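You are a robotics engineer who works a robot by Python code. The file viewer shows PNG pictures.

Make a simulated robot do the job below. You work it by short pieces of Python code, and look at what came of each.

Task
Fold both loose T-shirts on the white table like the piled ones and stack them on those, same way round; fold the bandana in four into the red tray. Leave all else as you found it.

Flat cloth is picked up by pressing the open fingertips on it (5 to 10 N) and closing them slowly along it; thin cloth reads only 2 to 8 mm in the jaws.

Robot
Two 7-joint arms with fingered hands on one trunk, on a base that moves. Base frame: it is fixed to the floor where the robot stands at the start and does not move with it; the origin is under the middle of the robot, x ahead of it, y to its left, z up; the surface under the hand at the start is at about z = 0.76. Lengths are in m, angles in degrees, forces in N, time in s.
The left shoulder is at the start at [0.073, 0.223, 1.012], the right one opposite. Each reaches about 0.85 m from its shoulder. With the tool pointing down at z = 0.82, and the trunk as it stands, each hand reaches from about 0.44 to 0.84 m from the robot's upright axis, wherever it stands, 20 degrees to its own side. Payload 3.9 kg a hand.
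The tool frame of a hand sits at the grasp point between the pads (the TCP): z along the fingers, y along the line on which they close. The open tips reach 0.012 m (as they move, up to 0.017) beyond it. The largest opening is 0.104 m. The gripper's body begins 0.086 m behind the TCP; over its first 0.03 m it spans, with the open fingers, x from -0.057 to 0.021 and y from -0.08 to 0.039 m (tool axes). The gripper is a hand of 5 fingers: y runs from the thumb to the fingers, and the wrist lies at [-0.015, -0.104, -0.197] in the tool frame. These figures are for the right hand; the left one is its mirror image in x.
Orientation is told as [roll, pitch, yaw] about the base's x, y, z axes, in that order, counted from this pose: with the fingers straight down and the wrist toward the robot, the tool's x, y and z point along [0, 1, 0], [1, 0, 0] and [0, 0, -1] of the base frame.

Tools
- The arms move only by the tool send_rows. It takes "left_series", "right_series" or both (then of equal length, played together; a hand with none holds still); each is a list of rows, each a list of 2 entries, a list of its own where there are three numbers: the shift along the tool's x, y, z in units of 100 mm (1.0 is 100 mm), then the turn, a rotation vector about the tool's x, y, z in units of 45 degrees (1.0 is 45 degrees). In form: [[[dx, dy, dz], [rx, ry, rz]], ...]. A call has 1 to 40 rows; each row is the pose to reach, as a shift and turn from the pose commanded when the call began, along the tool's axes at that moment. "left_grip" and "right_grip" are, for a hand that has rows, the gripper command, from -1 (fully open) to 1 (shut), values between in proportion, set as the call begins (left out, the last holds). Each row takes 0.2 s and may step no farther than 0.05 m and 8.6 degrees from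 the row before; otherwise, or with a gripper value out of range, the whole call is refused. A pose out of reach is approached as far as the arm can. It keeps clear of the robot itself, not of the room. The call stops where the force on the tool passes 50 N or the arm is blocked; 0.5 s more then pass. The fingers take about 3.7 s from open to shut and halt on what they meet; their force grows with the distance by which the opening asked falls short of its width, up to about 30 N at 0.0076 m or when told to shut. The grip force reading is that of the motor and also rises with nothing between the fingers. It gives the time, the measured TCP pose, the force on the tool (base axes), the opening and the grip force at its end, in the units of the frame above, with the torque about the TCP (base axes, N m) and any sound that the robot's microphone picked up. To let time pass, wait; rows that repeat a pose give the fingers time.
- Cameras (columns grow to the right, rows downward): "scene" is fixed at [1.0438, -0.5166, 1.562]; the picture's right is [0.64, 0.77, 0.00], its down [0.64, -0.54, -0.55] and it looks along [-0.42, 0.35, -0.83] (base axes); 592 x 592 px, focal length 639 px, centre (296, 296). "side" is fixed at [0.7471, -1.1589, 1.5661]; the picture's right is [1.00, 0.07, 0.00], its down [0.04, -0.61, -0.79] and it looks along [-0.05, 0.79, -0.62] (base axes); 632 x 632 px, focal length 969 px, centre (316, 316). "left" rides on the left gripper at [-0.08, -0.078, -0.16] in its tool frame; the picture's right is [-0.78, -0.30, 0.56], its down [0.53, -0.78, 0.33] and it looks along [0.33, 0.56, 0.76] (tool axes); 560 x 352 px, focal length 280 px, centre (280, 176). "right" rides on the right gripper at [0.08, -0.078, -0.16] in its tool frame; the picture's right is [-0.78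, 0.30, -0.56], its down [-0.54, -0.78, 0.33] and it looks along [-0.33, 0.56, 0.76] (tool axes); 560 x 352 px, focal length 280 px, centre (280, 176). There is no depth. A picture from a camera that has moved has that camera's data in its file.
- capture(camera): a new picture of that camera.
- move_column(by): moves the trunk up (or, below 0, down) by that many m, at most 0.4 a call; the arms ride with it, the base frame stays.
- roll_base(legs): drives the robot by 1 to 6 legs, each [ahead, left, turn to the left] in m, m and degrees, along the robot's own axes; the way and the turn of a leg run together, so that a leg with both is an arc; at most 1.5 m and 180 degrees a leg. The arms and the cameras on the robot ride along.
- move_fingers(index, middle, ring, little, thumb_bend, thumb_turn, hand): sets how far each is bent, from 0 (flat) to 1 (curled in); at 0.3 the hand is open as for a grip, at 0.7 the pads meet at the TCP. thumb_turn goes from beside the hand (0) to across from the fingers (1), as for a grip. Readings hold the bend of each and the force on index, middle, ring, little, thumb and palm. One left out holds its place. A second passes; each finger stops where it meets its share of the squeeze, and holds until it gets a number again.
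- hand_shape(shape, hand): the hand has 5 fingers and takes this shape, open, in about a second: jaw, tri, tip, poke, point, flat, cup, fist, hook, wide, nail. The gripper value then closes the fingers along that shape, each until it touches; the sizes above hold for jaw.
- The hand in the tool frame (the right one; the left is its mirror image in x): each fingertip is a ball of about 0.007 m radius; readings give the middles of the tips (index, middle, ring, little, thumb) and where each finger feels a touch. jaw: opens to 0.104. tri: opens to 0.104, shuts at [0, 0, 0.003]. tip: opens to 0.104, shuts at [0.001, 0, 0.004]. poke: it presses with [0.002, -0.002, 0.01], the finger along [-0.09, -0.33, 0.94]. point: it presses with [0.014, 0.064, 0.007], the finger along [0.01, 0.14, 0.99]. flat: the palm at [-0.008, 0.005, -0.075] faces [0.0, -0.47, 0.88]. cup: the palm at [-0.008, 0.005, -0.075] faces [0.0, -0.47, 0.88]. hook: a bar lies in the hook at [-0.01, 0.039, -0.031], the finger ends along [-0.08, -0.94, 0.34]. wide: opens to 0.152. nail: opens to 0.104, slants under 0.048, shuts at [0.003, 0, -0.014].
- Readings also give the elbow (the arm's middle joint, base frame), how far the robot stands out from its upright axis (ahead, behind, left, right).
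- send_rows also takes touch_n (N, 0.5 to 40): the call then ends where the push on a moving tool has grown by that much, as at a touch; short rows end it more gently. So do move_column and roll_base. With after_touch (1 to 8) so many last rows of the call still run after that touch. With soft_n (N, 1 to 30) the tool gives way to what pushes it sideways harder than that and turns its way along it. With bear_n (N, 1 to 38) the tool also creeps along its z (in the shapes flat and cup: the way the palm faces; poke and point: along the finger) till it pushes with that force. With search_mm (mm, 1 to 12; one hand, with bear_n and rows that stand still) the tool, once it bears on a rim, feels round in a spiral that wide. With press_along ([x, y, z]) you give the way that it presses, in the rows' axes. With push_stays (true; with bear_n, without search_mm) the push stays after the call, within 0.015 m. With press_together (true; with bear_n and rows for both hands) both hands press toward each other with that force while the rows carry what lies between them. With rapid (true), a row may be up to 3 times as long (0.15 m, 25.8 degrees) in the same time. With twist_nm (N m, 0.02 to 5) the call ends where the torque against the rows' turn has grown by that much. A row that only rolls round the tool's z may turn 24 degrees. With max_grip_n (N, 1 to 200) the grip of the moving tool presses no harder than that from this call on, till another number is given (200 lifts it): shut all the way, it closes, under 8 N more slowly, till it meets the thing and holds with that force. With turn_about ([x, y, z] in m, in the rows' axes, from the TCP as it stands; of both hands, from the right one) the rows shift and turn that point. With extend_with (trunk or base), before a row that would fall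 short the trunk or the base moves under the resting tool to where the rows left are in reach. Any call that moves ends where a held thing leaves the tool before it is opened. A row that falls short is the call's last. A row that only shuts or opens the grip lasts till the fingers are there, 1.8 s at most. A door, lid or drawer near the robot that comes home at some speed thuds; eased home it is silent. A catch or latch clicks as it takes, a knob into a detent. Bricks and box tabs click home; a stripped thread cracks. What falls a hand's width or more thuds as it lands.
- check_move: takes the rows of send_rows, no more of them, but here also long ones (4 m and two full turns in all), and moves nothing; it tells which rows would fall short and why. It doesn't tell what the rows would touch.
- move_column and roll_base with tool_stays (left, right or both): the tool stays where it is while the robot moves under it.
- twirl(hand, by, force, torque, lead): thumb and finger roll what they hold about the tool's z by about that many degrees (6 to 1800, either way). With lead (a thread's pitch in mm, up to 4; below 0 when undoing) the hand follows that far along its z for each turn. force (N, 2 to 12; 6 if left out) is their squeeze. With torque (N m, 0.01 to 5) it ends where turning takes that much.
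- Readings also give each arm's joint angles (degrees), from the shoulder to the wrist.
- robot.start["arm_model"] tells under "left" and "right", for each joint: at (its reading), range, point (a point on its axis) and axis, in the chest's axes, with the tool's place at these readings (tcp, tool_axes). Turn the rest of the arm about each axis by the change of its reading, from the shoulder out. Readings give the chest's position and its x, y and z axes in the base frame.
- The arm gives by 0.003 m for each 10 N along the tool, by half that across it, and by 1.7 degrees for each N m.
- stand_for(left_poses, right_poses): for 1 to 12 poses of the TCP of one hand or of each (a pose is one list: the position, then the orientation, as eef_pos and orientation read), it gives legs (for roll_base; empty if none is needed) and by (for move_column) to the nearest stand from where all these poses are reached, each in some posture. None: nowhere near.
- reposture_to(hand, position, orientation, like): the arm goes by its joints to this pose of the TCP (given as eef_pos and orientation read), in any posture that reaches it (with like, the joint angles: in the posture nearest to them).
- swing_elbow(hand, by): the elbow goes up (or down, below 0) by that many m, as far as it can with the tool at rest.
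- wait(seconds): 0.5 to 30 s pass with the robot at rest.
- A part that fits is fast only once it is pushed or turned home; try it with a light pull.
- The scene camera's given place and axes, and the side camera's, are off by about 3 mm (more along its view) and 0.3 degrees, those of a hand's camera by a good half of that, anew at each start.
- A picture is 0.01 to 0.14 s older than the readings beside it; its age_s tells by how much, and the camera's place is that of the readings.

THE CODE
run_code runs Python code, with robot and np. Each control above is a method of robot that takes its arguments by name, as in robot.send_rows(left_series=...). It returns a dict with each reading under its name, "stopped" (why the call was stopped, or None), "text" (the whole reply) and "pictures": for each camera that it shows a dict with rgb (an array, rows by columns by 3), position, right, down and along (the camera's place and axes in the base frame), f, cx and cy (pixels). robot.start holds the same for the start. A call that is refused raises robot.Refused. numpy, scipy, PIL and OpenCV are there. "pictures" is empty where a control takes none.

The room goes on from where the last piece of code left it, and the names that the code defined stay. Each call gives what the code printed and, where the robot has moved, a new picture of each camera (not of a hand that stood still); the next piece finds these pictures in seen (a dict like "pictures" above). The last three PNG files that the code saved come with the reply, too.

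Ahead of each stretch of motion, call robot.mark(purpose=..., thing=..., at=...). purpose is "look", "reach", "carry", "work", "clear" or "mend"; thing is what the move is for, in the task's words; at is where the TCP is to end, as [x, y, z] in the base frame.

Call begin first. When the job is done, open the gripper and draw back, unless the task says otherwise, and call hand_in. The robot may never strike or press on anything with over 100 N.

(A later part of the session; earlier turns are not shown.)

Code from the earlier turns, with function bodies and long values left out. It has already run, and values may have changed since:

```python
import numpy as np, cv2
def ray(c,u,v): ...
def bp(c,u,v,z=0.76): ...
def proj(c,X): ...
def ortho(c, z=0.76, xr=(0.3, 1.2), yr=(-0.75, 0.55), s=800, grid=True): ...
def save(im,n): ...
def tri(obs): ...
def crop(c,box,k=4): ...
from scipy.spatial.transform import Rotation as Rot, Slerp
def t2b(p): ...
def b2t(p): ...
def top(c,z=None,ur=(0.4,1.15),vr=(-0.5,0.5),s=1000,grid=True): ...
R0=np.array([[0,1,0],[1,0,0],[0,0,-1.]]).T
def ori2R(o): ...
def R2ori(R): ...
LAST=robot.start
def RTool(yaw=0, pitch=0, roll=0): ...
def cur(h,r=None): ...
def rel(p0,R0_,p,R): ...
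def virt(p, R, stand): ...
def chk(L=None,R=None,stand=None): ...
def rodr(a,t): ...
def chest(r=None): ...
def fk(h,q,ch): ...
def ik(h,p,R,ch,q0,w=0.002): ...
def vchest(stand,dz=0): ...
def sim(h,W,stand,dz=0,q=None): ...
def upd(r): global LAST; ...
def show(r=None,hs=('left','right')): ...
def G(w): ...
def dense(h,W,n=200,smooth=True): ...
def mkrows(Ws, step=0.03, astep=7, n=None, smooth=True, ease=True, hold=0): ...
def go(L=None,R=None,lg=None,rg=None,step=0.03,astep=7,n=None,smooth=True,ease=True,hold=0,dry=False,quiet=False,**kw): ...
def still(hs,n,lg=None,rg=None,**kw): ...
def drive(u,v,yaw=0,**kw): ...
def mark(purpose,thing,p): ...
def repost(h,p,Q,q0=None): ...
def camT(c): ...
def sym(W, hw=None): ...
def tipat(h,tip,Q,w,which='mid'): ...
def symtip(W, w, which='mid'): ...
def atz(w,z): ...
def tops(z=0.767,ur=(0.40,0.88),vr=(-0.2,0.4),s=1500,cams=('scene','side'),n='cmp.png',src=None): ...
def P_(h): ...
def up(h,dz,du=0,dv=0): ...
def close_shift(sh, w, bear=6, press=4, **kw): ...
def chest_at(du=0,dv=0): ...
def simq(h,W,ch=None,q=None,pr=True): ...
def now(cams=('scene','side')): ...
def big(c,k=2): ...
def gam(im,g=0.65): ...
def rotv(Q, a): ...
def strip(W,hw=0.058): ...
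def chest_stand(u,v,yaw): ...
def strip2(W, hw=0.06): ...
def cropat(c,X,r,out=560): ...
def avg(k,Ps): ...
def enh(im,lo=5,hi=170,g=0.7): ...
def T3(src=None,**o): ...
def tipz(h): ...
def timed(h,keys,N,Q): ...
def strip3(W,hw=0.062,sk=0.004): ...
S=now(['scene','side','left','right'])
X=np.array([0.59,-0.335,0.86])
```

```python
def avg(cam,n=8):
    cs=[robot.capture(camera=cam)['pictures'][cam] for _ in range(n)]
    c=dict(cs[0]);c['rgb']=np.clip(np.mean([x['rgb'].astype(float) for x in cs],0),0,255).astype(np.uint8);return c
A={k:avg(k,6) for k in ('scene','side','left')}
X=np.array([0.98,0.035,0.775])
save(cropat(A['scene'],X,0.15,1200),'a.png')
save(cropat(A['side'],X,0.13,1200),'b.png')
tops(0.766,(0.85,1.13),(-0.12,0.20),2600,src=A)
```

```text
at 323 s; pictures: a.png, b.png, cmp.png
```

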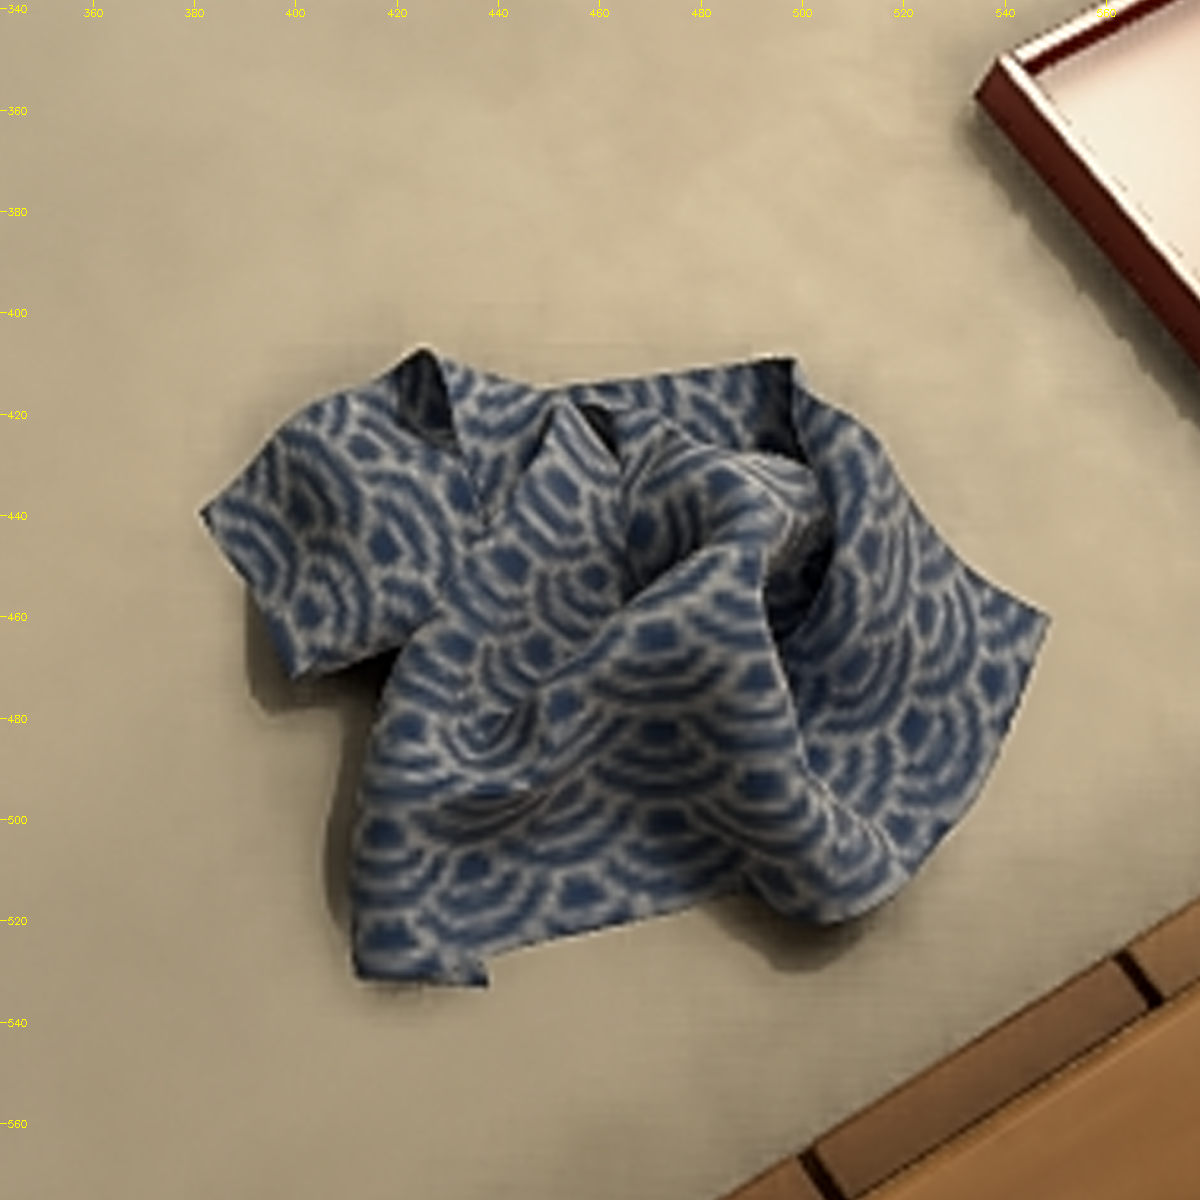

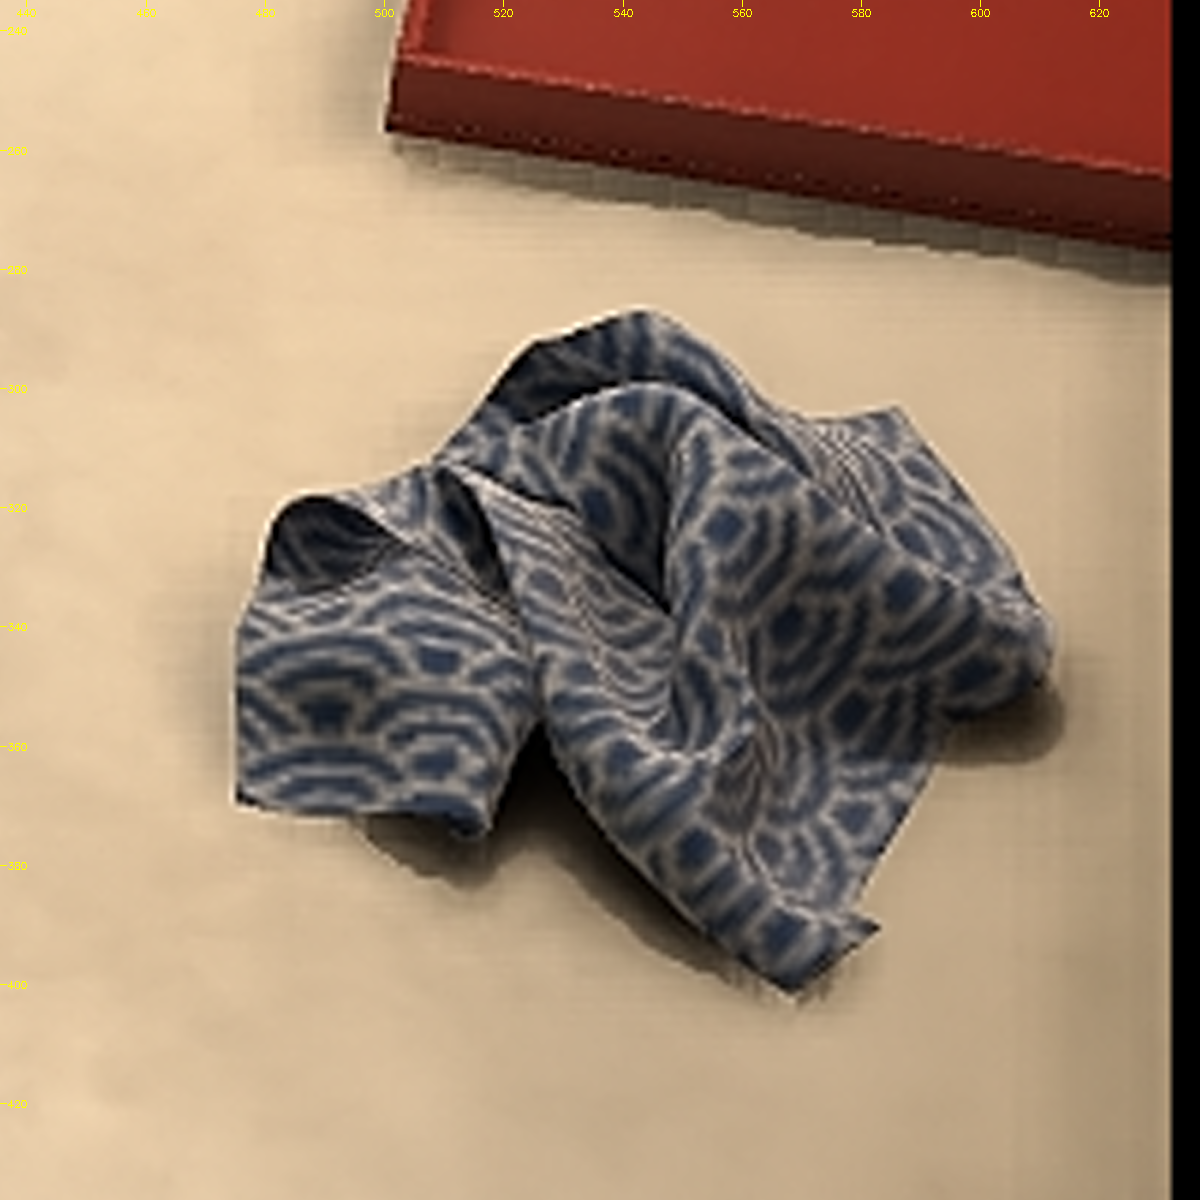

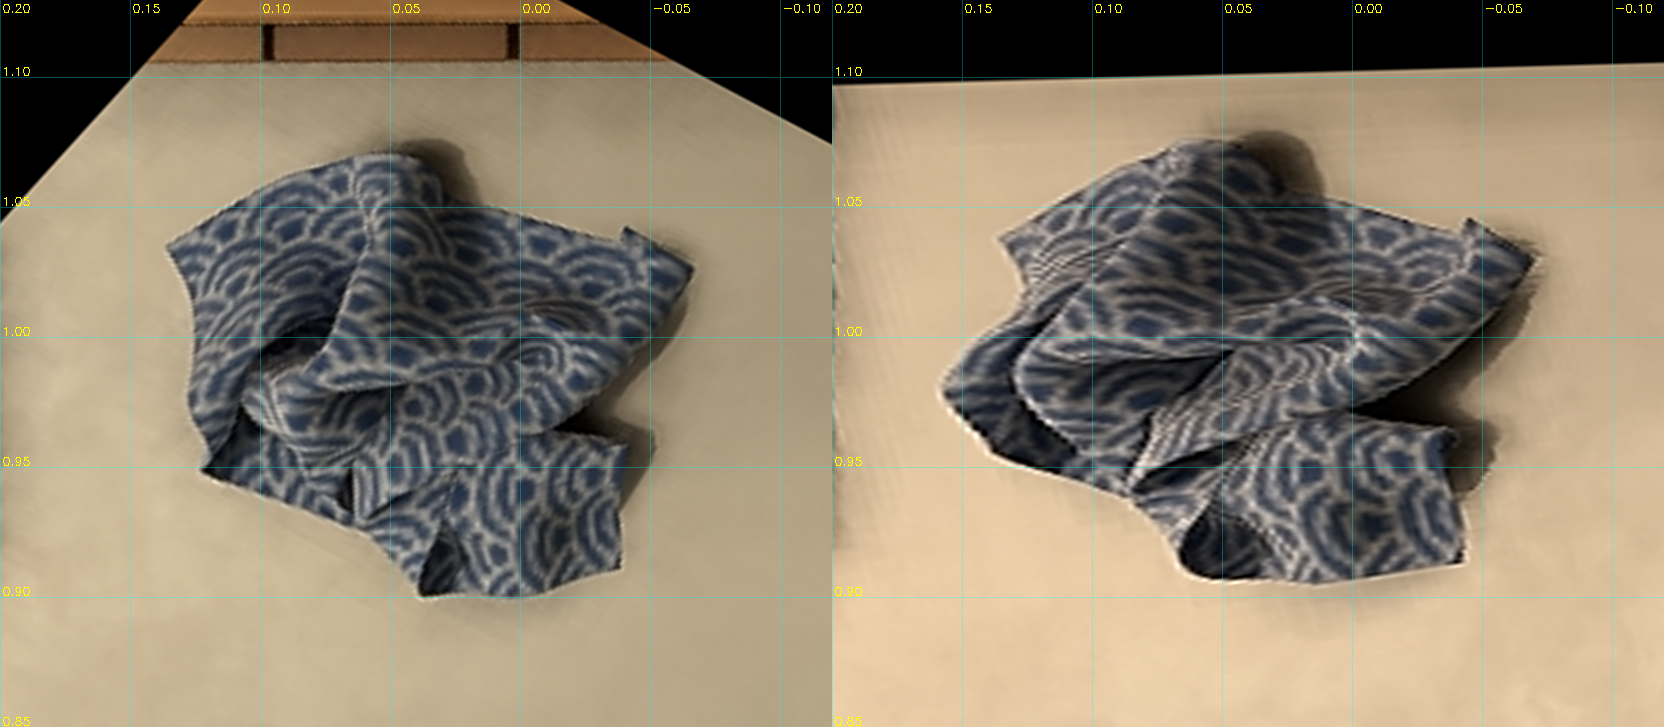

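```python
for sc,si in [((549,461),(586,303)),((412,531),(568,402)),((438,533),(583,390.5)),((381,439),(475,369)),((400,472),(516,375)),((498,409),(525,292)),((425,407),(488,318)),((417,523),(566,391)),((417,503),(551,378)),((422,482),(540,362)),((471,464),(556,323))]:
    T3(A,scene=sc,side=si)
print(LAST['text'])
```

```text
[1.037 0.135 0.767] [[0.3, 0.8], [-0.6, -0.3]]
[ 1.028 -0.067  0.763] [[0.6, 1.9], [-1.6, -0.8]]
[ 1.044 -0.04   0.762] [[0.6, 1.7], [-1.5, -0.7]]
[ 0.912 -0.038  0.764] [[0.3, 1.1], [-1.0, -0.6]]
[ 0.962 -0.042  0.77 ] [[0.5, 1.7], [-1.5, -0.9]]
[0.955 0.112 0.786] [[0.4, 1.2], [-1.0, -0.6]]
[0.914 0.023 0.801] [[0.7, 2.6], [-2.2, -1.5]]
[ 1.024 -0.059  0.773] [[0.5, 1.5], [-1.3, -0.6]]
[ 1.005 -0.047  0.779] [[0.3, 1.0], [-0.9, -0.5]]
[ 0.988 -0.03   0.787] [[0.4, 1.4], [-1.2, -0.7]]
[1.    0.029 0.805] [[0.3, 0.8], [-0.7, -0.4]]
clock: 323.3
left_eef_pos: [0.6291, -0.4051, 0.9404]
left_orientation: [-20.2, 17.6, -26.6]
left_wrist_force: [0.0, 0.0, -0.2]
left_moment: [-0.03, -0.04, -0.02]
left_grip_width: 0.0244
left_gripper_force: 0.0
left_shape: jaw
left_bend: [0.61, 0.61, 0.61, 0.61, 0.61, 1.0]
left_finger forces: [0.0, 0.0, 0.0, 0.1, 0.0, 0.1]
left_fingertips: [[-0.0062, 0.0186, 0.0043], [0.0113, 0.019, 0.0037], [0.0271, 0.0197, -0.0001], [0.043, 0.0224, -0.0128], [0.0002, -0.0199, 0.0034]]
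left_joint angles: [93.1, 22.8, -73.8, 74.6, 79.8, -77.0, 54.2]
left_elbow: [0.51, -0.037, 1.078]
right_eef_pos: [0.5897, -0.5389, 0.9401]
right_orientation: [20.3, 17.4, -5.8]
right_wrist_force: [0.5, 0.2, -0.8]
right_moment: [-0.01, -0.02, 0.04]
right_grip_width: 0.0245
right_gripper_force: 0.0
right_shape: jaw
right_bend: [0.61, 0.61, 0.61, 0.61, 0.6, 1.0]
right_finger forces: [0.1, 0.1, 0.0, 0.0, 0.1, 0.0]
right_fingertips: [[0.0062, 0.0194, 0.0039], [-0.0116, 0.0182, 0.0045], [-0.0278, 0.019, 0.0], [-0.0428, 0.0224, -0.0122], [0.0001, -0.0198, 0.003]]
right_joint angles: [82.2, 24.6, -51.3, 69.8, 72.4, -89.0, 31.1]
right_elbow: [0.258, -0.666, 1.028]
left joints allow a turn about the tool's z of: [90.0, -80.0]
right joints allow a turn about the tool's z of: [90.0, -70.0]
trunk travel left (down, up): [-0.212, 0.179]
robot x, y, heading: [0.06, -0.2207, -20.5]
stands out: [0.68, 0.41, 0.41, 0.43]
chest position: [0.0681, -0.2245, 1.0958]
chest axes: [[0.928, -0.3533, -0.1185], [0.3558, 0.9345, 0.0003], [0.1107, -0.0424, 0.993]]
at 323 s; pictures: none, as the robot has not moved
```

```python
c=camT(A['scene'])
def ray(c,u,v):
    d=c['along']+c['right']*(u-c['cx'])/c['f']+c['down']*(v-c['cy'])/c['f'];return d/np.linalg.norm(d)
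Rb=Rot.from_euler('z',-8.4,degrees=True);ob=np.array([0.105,-0.203,0])
o=Rb.inv().apply(c['position']-ob)
def plane(a,b):
    n=np.cross(Rb.inv().apply(ray(c,*a)),Rb.inv().apply(ray(c,*b)));return n,n@o
n1,d1=plane((131,75),(170,218));n2,d2=plane((26,128),(50,243));n2=n2*[1,-1,1]
for z in (0.3,0.5,0.76,0.9):
    print(z,np.linalg.solve([n1[:2],n2[:2]],[d1-n1[2]*z,d2-n2[2]*z]).round(3))
# chest lower front corners by symmetry
a=Rb.inv().apply(ray(c,137,40));
save(cv2.resize(gam(A['scene']['rgb'][:280,:280]),(1120,1120),interpolation=cv2.INTER_CUBIC),'a.png')
def pose_b(p,Q):
    M=Q*Rot.from_matrix(R0).inv();return [float(x) for x in t2b(p)]+[float(x) for x in M.as_euler('xyz',degrees=True)]
for ub,vb,yb in [(0.30,0.03,0),(0.34,0.03,0),(0.37,0.03,0)]:
    ch=chest_stand(ub,vb,yb);print(ub)
    simq('left',[(np.array([1.03,0.118,0.773]),RTool(35,4,0))],ch)
    simq('right',[(np.array([1.026,-0.052,0.773]),RTool(-30,4,0))],ch)
r=robot.stand_for(left_poses=[pose_b([1.03,0.118,0.773],RTool(35,4,0))],right_poses=[pose_b([1.026,-0.052,0.773],RTool(-30,4,0))]);print(r['text'])
```

```text
0.3 [-4.04   0.255]
0.5 [-1.213  0.161]
0.76 [2.462 0.039]
0.9 [ 4.441 -0.027]
0.3
left [1.03  0.118 0.773] [ 84  -4 -91  29  43 -68  81] err 0.000 0.0 elbow [0.67 0.21 1.02] wrist [0.92 0.06 0.96]
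right [ 1.026 -0.052  0.773] [ 81  -2 -79  34  32 -69  76] err 0.000 0.0 elbow [ 0.66 -0.16  1.01] wrist [ 0.92 -0.01  0.96]
0.34
left [1.03  0.118 0.773] [ 84   6 -92  52  40 -77  91] err 0.000 0.0 elbow [0.71 0.27 1.02] wrist [0.92 0.06 0.96]
right [ 1.026 -0.052  0.773] [ 77   6 -78  55  28 -79  82] err 0.000 0.0 elbow [ 0.7  -0.21  0.99] wrist [ 0.92 -0.01  0.96]
0.37
left [1.03  0.118 0.773] [ 85  11 -94  64  40 -82  97] err 0.000 0.0 elbow [0.74 0.29 1.02] wrist [0.92 0.06 0.96]
right [ 1.026 -0.052  0.773] [ 76  11 -79  66  28 -84  87] err 0.000 0.0 elbow [ 0.72 -0.24  0.98] wrist [ 0.92 -0.01  0.96]
legs: [[0.225, 0.225, 0.0], [0.0, 0.0, 15.0]]
by: -0.1
at 323 s; pictures: scene, side, a.png
```

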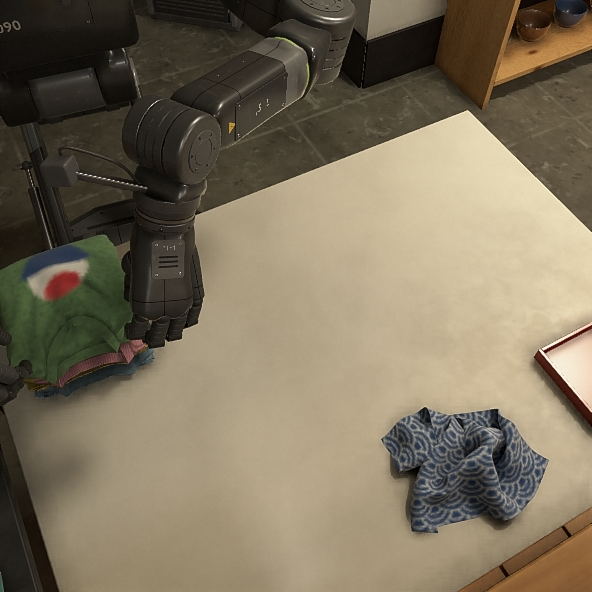

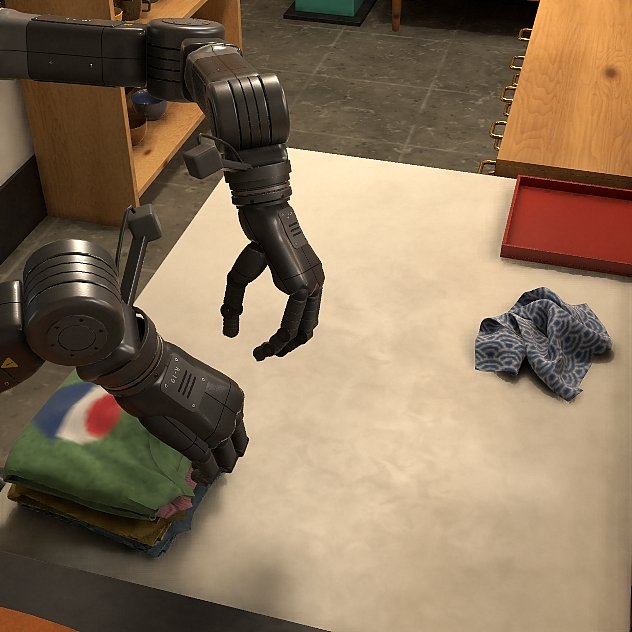

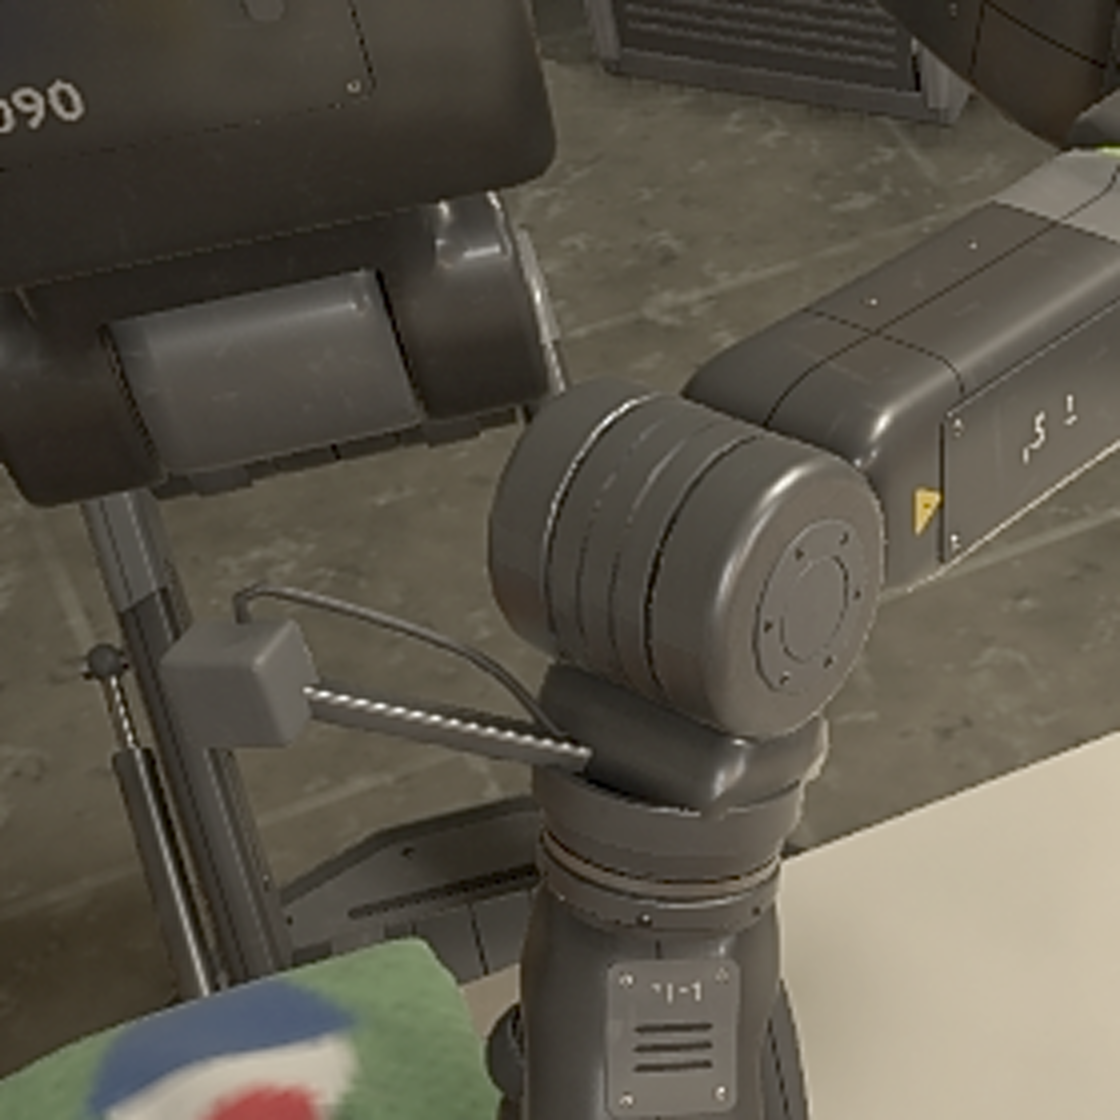

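```python
k=strip3([(0.634,-0.334,0.872,-62,12,17,-4)],hw=0.069,sk=0.002)
def fakecam(h,p,Q):
    c0=seen[h];p0,Q0=cur(h);c=dict(c0)
    c['position']=t2b(p)+Q.apply(Q0.inv().apply(np.array(c0['position'])-p0))
    for a in ('right','down','along'): c[a]=Q.apply(Q0.inv().apply(np.array(c0[a])))
    return c
seen_=now(['left','right']);seen.update(seen_)
F={'left':fakecam('left',*k['L'][0]),'right':fakecam('right',*k['R'][0]),'scene':A['scene']}
for X in (T3(F,left=(395,292),right=(191,314),scene=(26,165)),T3(F,right=(108,249),scene=(163,136))):
    print('robot frame',Rb.inv().apply(X-ob).round(3))
# right strut line: planes from scene and left cameras
def pl(c,a,b):
    c=camT(c);n=np.cross(Rb.inv().apply(ray(c,*a)),Rb.inv().apply(ray(c,*b)));return n,n@Rb.inv().apply(c['position']-ob)
n1,d1=pl(A['scene'],(29,128),(62,240));n2,d2=pl(F['left'],(383,293),(423,346))
for z in (0.3,0.5,0.76,0.85): print(z,np.linalg.solve([n1[:2],n2[:2]],[d1-n1[2]*z,d2-n2[2]*z]).round(3))
cp,cR=chest()
for d in (0.15,0.2,0.25,0.3,0.35,0.4): 
    X=b2t(cp-d*cR[:,2]);print(d,Rb.inv().apply(X-ob).round(3),np.round(proj(camT(A['scene']),X)))
```

```text
[-0.144 -0.334  0.464] [[-0.2, 1.9], [1.0, -0.1], [-0.4, 1.1]]
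[-0.055 -0.014  0.493] [[-0.1, 0.2], [0.2, 0.1]]
robot frame [-0.227 -0.166  0.464]
robot frame [-0.186  0.164  0.493]
0.3 [-0.354 -0.161]
0.5 [-0.156 -0.125]
0.76 [ 0.101 -0.078]
0.85 [ 0.19  -0.062]
0.15 [-0.009 -0.001  0.947] [40. 18.]
0.2 [-0.015 -0.001  0.897] [49. 43.]
0.25 [-0.021 -0.001  0.848] [58. 66.]
0.3 [-0.027 -0.001  0.798] [66. 87.]
0.35 [-0.033 -0.001  0.748] [ 73. 107.]
0.4 [-0.039 -0.001  0.699] [ 80. 125.]
at 323 s; pictures: none, as the robot has not moved
```

```python
mark('reach','bandana',[0.92,0.04,0.94])
drive(0.315,0.02,0)
S=now(['scene','side','left','right'])
X=np.array([0.99,0.035,0.775])
save(np.hstack([cropat(S[k],X,0.14,800) for k in ('left','right')]),'b.png')
```

```text
t 326.0 stopped None base [0.319 0.024] -0.2 chest z 1.0957
  left [0.9119 0.0484 0.9401] ori [-20.3  17.6  -6.1] F [-0.3 -0.2 -0.1] w 0.0244 gf 0.0 ff [0.1, 0.0, 0.0, 0.0, 0.1, 0.0] q [ 93  23 -74  75  80 -77  54]
  right [ 0.9223 -0.0907  0.9406] ori [20.4 17.5 14.9] F [ 0.3  0.3 -0.9] w 0.0245 gf 0.0 ff [0.0, 0.0, 0.0, 0.1, 0.0, 0.1] q [ 82  25 -51  70  72 -89  31]
at 326 s; pictures: scene, right, left, side, b.png
```

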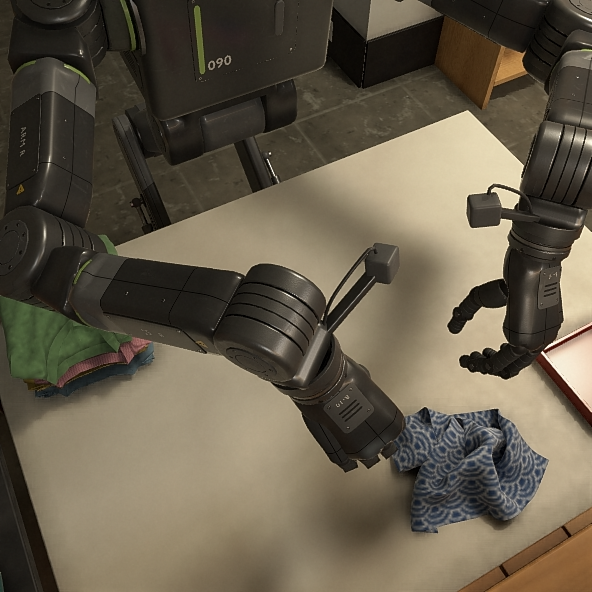

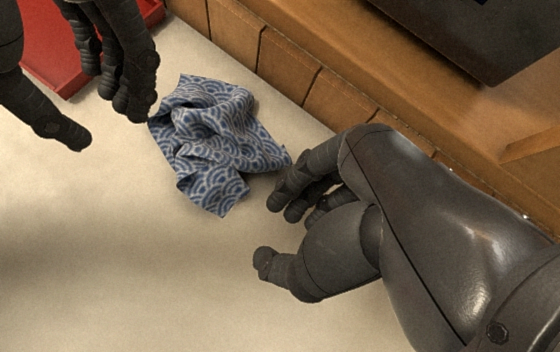

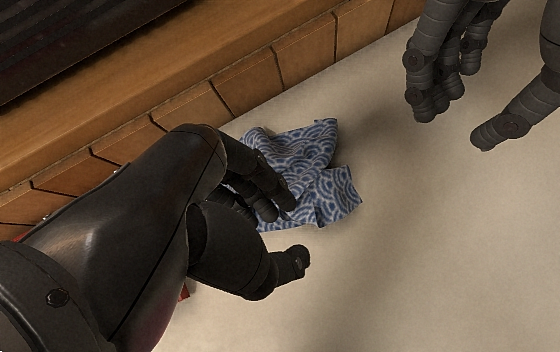

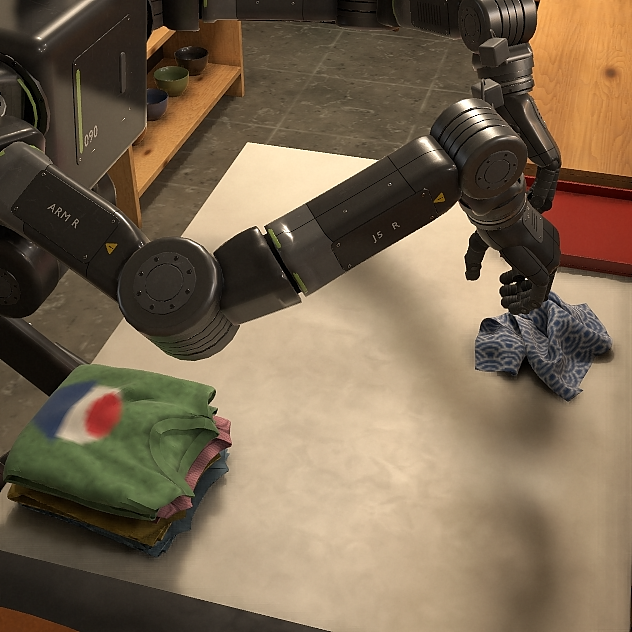

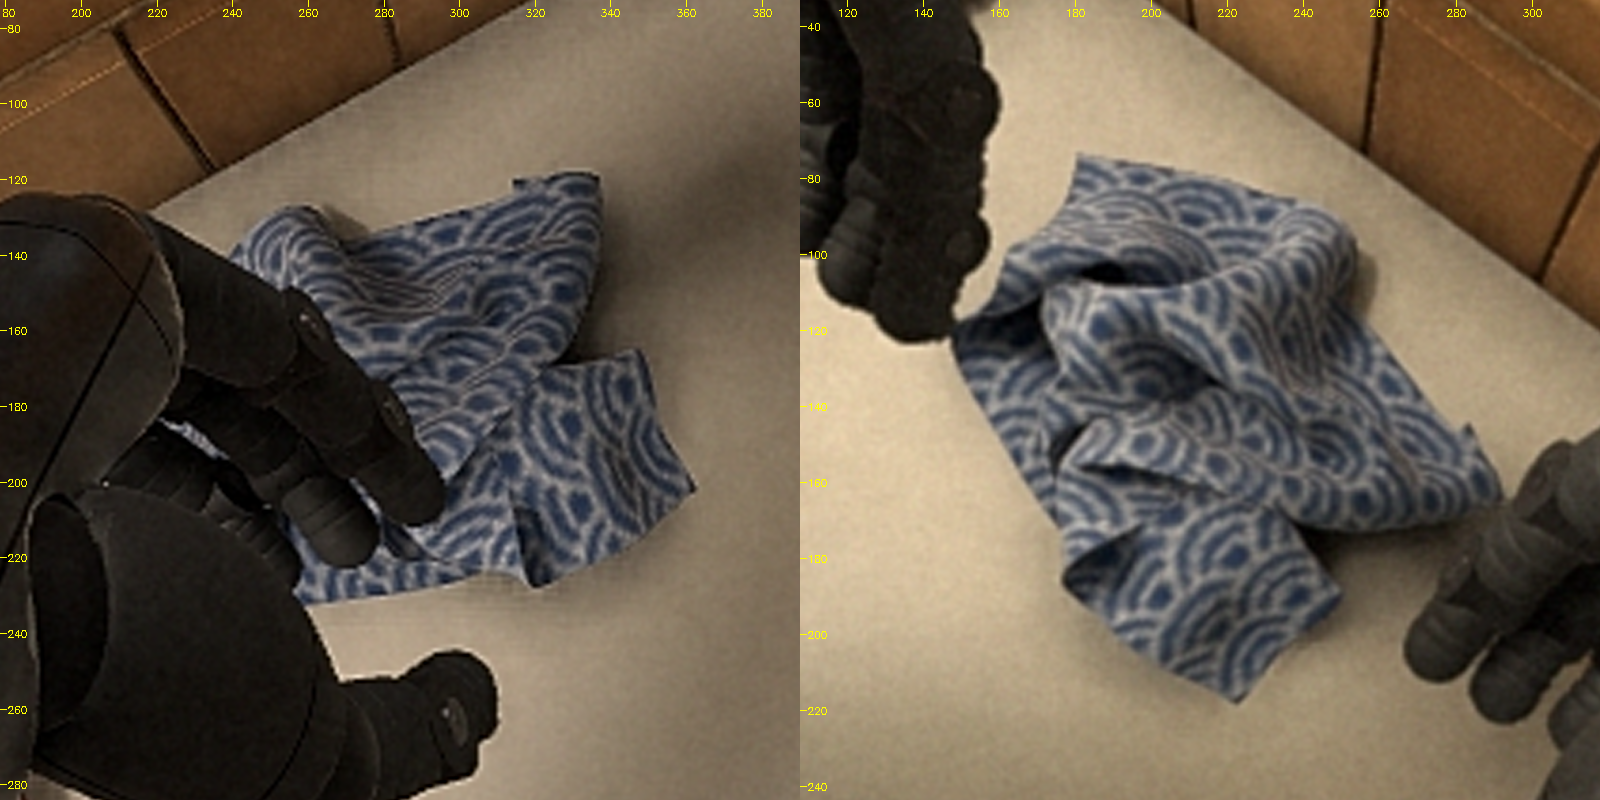

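```python
T3(S,left=(337,119),right=(293,164),scene=(412,531),side=(568,402))
T3(S,right=(181,74),scene=(549,461),side=(586,303))
T3(S,left=(363,202),right=(223,218),side=(475,369))
for c,uv in (('left',(337,119)),('right',(293,164)),('right',(181,74))): print(c,np.round(bp(camT(S[c]),*uv,0.765),4))
save(np.hstack([top(S[k],0.766,(0.88,1.12),(-0.11,0.18),2800) for k in ('left','right')]),'cmp.png')
```

```text
[ 1.03  -0.069  0.767] [[1.1, 0.2], [-1.8, 0.6], [0.1, 3.3], [0.2, -1.8]]
[1.038 0.132 0.769] [[-0.7, -0.1], [-0.3, 1.3], [-0.2, -0.5]]
[ 0.915 -0.04   0.765] [[0.8, -0.2], [-1.4, 0.5], [1.5, 0.4]]
left [ 1.0317 -0.0688  0.765 ]
right [ 1.0329 -0.0706  0.765 ]
right [1.0397 0.1341 0.765 ]
at 326 s; pictures: cmp.png
```

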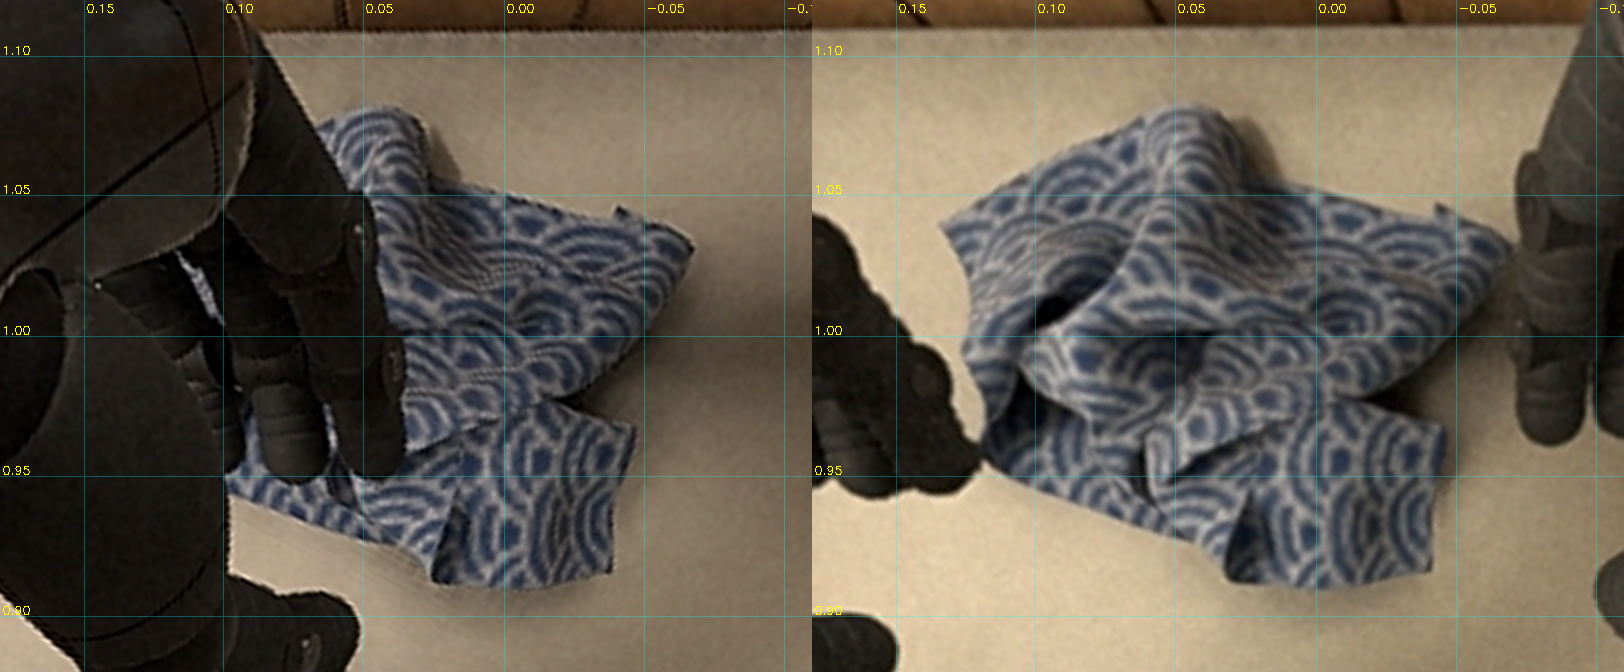

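```python
A={k:avg(k,10) for k in ('scene','side','left','right')}
X=np.array([1.018,-0.04,0.77])
ims=[cropat(A[k],X,0.05,700) for k in ('scene','side','left','right')]
ims=[enh(i,10,190,0.8) for i in ims]
save(np.vstack([np.hstack(ims[:2]),np.hstack(ims[2:])]),'a.png')
```

```text
at 326 s; pictures: a.png
```

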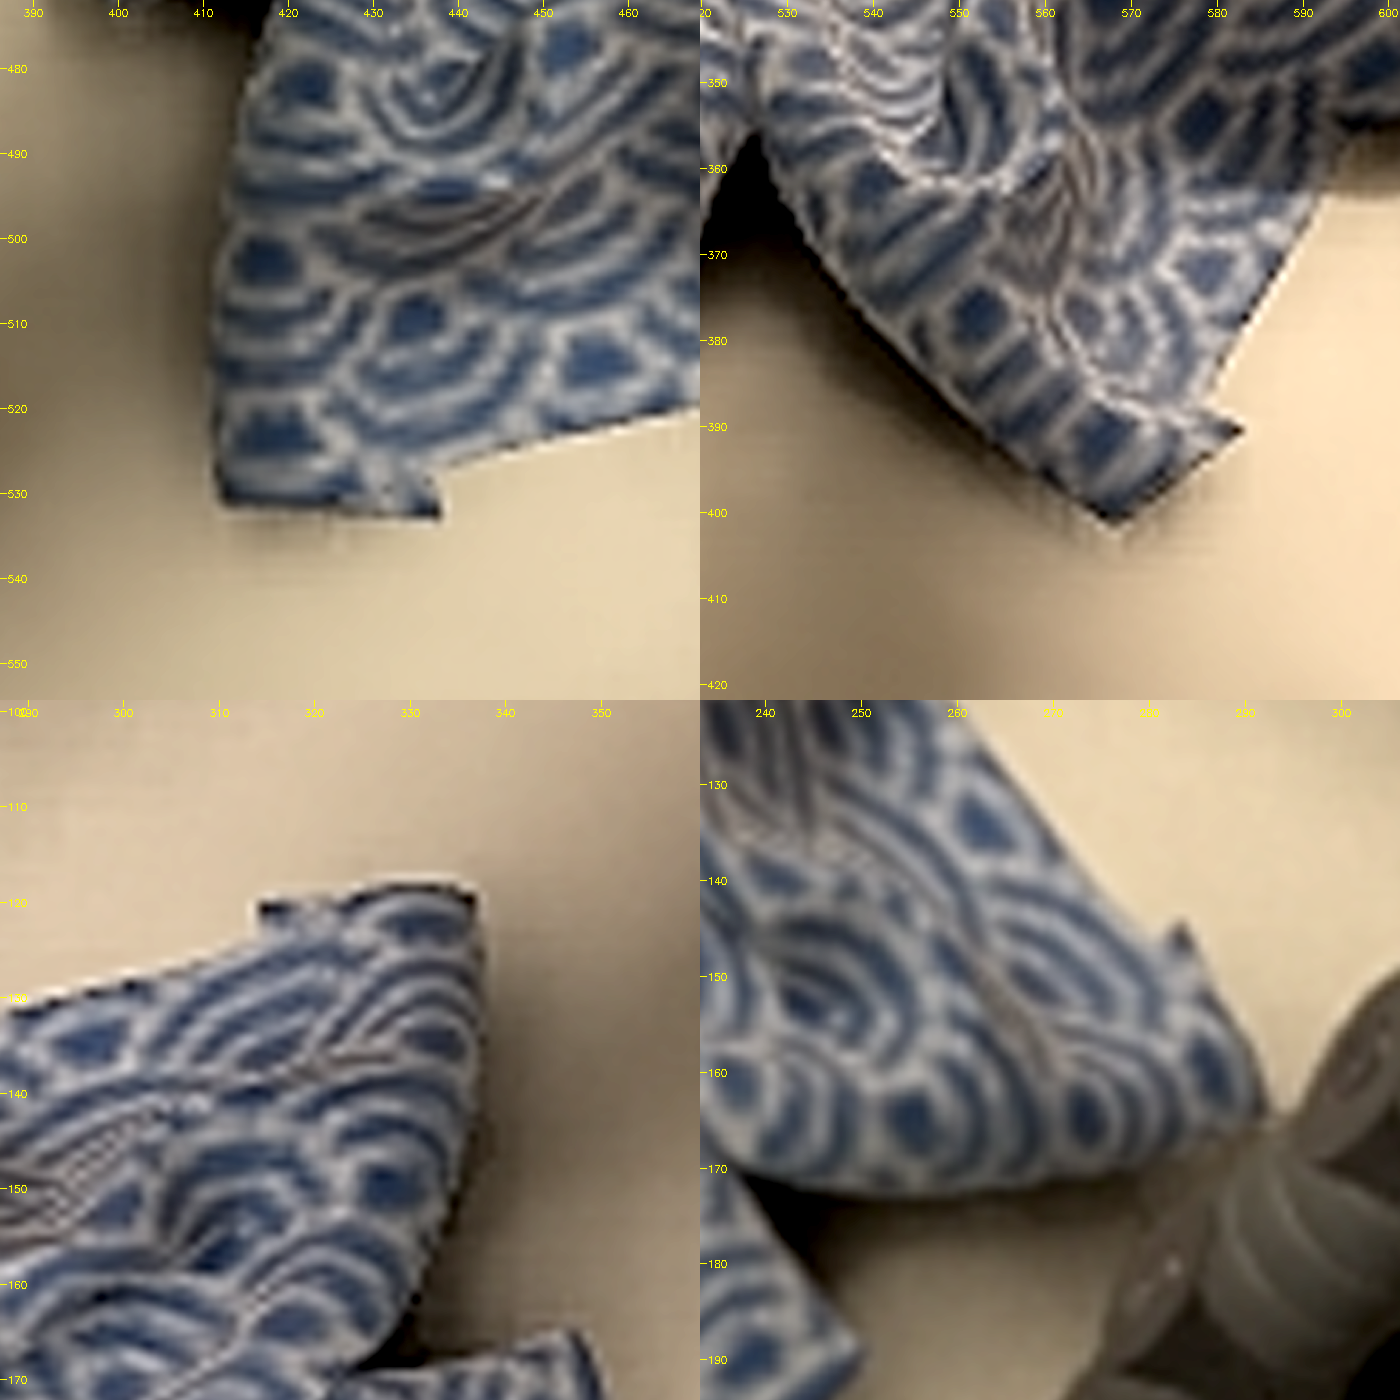

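```python
Ac=np.array([1.039,0.134,0]);ya=50
ey=np.array([np.cos(np.radians(ya)),np.sin(np.radians(ya)),0]);ex=np.array([ey[1],-ey[0],0])
pA=Ac+0.006*ex-0.0085*ey;QA=RTool(ya,0,0)
WL=[(pA+[-0.02,-0.005,0.86],RTool(35,-4,-6)),(pA+[0,0,0.80],QA)]
WR=[(np.array([0.87,-0.15,0.945]),RTool(12,-8,36)),(np.array([0.84,-0.17,0.945]),RTool(8,0,48))]
_=simq('left',WL+[(pA+[0,0,0.773],QA)]);_=simq('right',WR+[(np.array([0.86,-0.0,0.90]),RTool(0,0,75))])
_=go(L=WL,R=WR,dry=True)
```

```text
left [1.018 0.119 0.86 ] [ 93  11 -89  54  55 -77  84] err 0.000 0.0 elbow [0.69 0.29 1.07] wrist [0.92 0.1  1.06]
left [1.038 0.124 0.8  ] [ 88 -11 -89  12  48 -74  82] err 0.001 0.3 elbow [0.68 0.16 1.04] wrist [0.96 0.05 1.  ]
left [1.038 0.124 0.773] [ 85 -13 -87   9  45 -70  83] err 0.003 0.9 elbow [0.67 0.15 1.03] wrist [0.95 0.06 0.97]
right [ 0.87  -0.15   0.945] [ 68  47 -44  93  85 -73  37] err 0.000 0.0 elbow [ 0.57 -0.43  0.99] wrist [ 0.82 -0.29  1.11]
right [ 0.84  -0.17   0.945] [ 52  57 -34 104  93 -56  37] err 0.000 0.0 elbow [ 0.5  -0.47  0.97] wrist [ 0.76 -0.34  1.07]
right [ 0.86 -0.    0.9 ] [ 37  31 -34 103  69 -34  57] err 0.000 0.0 elbow [ 0.52 -0.36  0.85] wrist [ 0.76 -0.19  0.94]
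rows 10 ['every row is in reach']
at 326 s; pictures: scene, side
```

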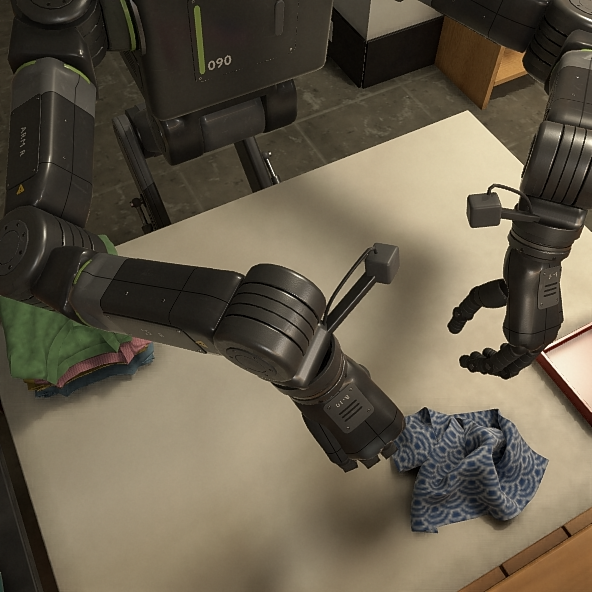

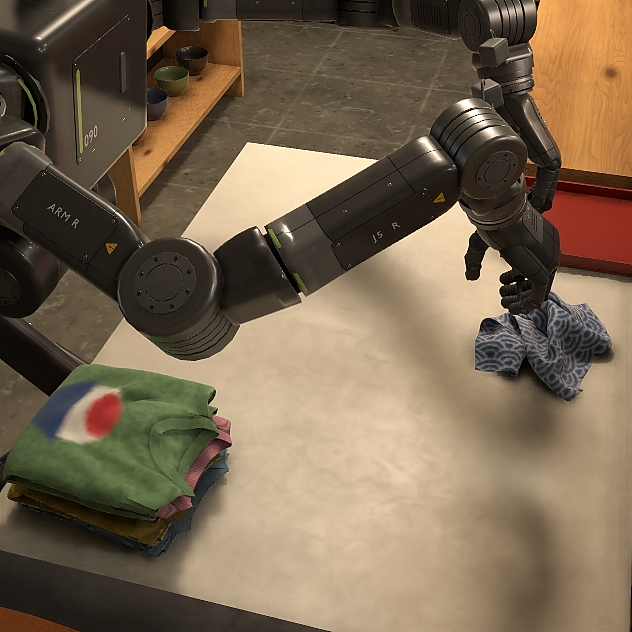

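```python
ya=40
ey=np.array([np.cos(np.radians(ya)),np.sin(np.radians(ya)),0]);ex=np.array([ey[1],-ey[0],0])
pA=Ac+0.008*ex-0.008*ey;QA=RTool(ya,0,0)
WL=[(pA+[-0.025,-0.005,0.86],RTool(28,-4,-6)),(pA+[0,0,0.792],QA)]
WR=[(np.array([0.89,-0.14,0.965]),RTool(12,-8,32)),(np.array([0.86,-0.16,0.99]),RTool(8,0,42))]
_=simq('left',WL+[(pA+[0,0,0.771],QA)]);_=simq('right',WR)
mark('reach','bandana: far left corner',pA+[0,0,0.773])
go(L=WL,R=WR,step=0.022,astep=6)
S=now(['scene','side','left','right'])
X=np.array([1.03,0.12,0.775])
save(np.hstack([cropat(S[k],X,0.06,600) for k in ('scene','side','left')]),'b.png')
```

```text
left [1.013 0.118 0.86 ] [ 92  14 -87  58  55 -75  79] err 0.000 0.0 elbow [0.69 0.3  1.07] wrist [0.92 0.11 1.06]
left [1.038 0.123 0.792] [ 87  -2 -89  29  47 -73  81] err 0.000 0.0 elbow [0.68 0.21 1.03] wrist [0.95 0.07 0.99]
left [1.038 0.123 0.771] [ 84  -4 -87  25  44 -70  80] err 0.000 0.0 elbow [0.68 0.2  1.02] wrist [0.95 0.07 0.97]
right [ 0.89  -0.14   0.965] [ 76  43 -49  88  84 -75  37] err 0.000 0.0 elbow [ 0.6  -0.42  1.02] wrist [ 0.83 -0.27  1.14]
right [ 0.86 -0.16  0.99] [ 67  55 -42 101  89 -63  42] err 0.000 0.0 elbow [ 0.54 -0.46  1.  ] wrist [ 0.78 -0.32  1.13]
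t 329.1 stopped None base [0.319 0.024] -0.2 chest z 1.0954
  left [1.0385 0.1227 0.7915] ori [ 0.1  0.1 40. ] F [-0.2 -0.  -0.2] w 0.0244 gf 0.0 ff [0.0, 0.1, 0.0, 0.0, 0.0, 0.1] q [ 87  -2 -90  30  48 -73  81]
  right [ 0.8603 -0.1598  0.9895] ori [41.8 -0.2  7.9] F [ 1.3  1.1 -0.8] w 0.0245 gf 0.1 ff [0.1, 0.0, 0.1, 0.1, 0.1, 0.1] q [ 60  49 -30 102  83 -70  42]
  > left joints allow a turn about the tool's z of: [80.0, 0.0]
  > right joints allow a turn about the tool's z of: [150.0, -120.0]
at 329 s; pictures: scene, right, left, side, b.png
```

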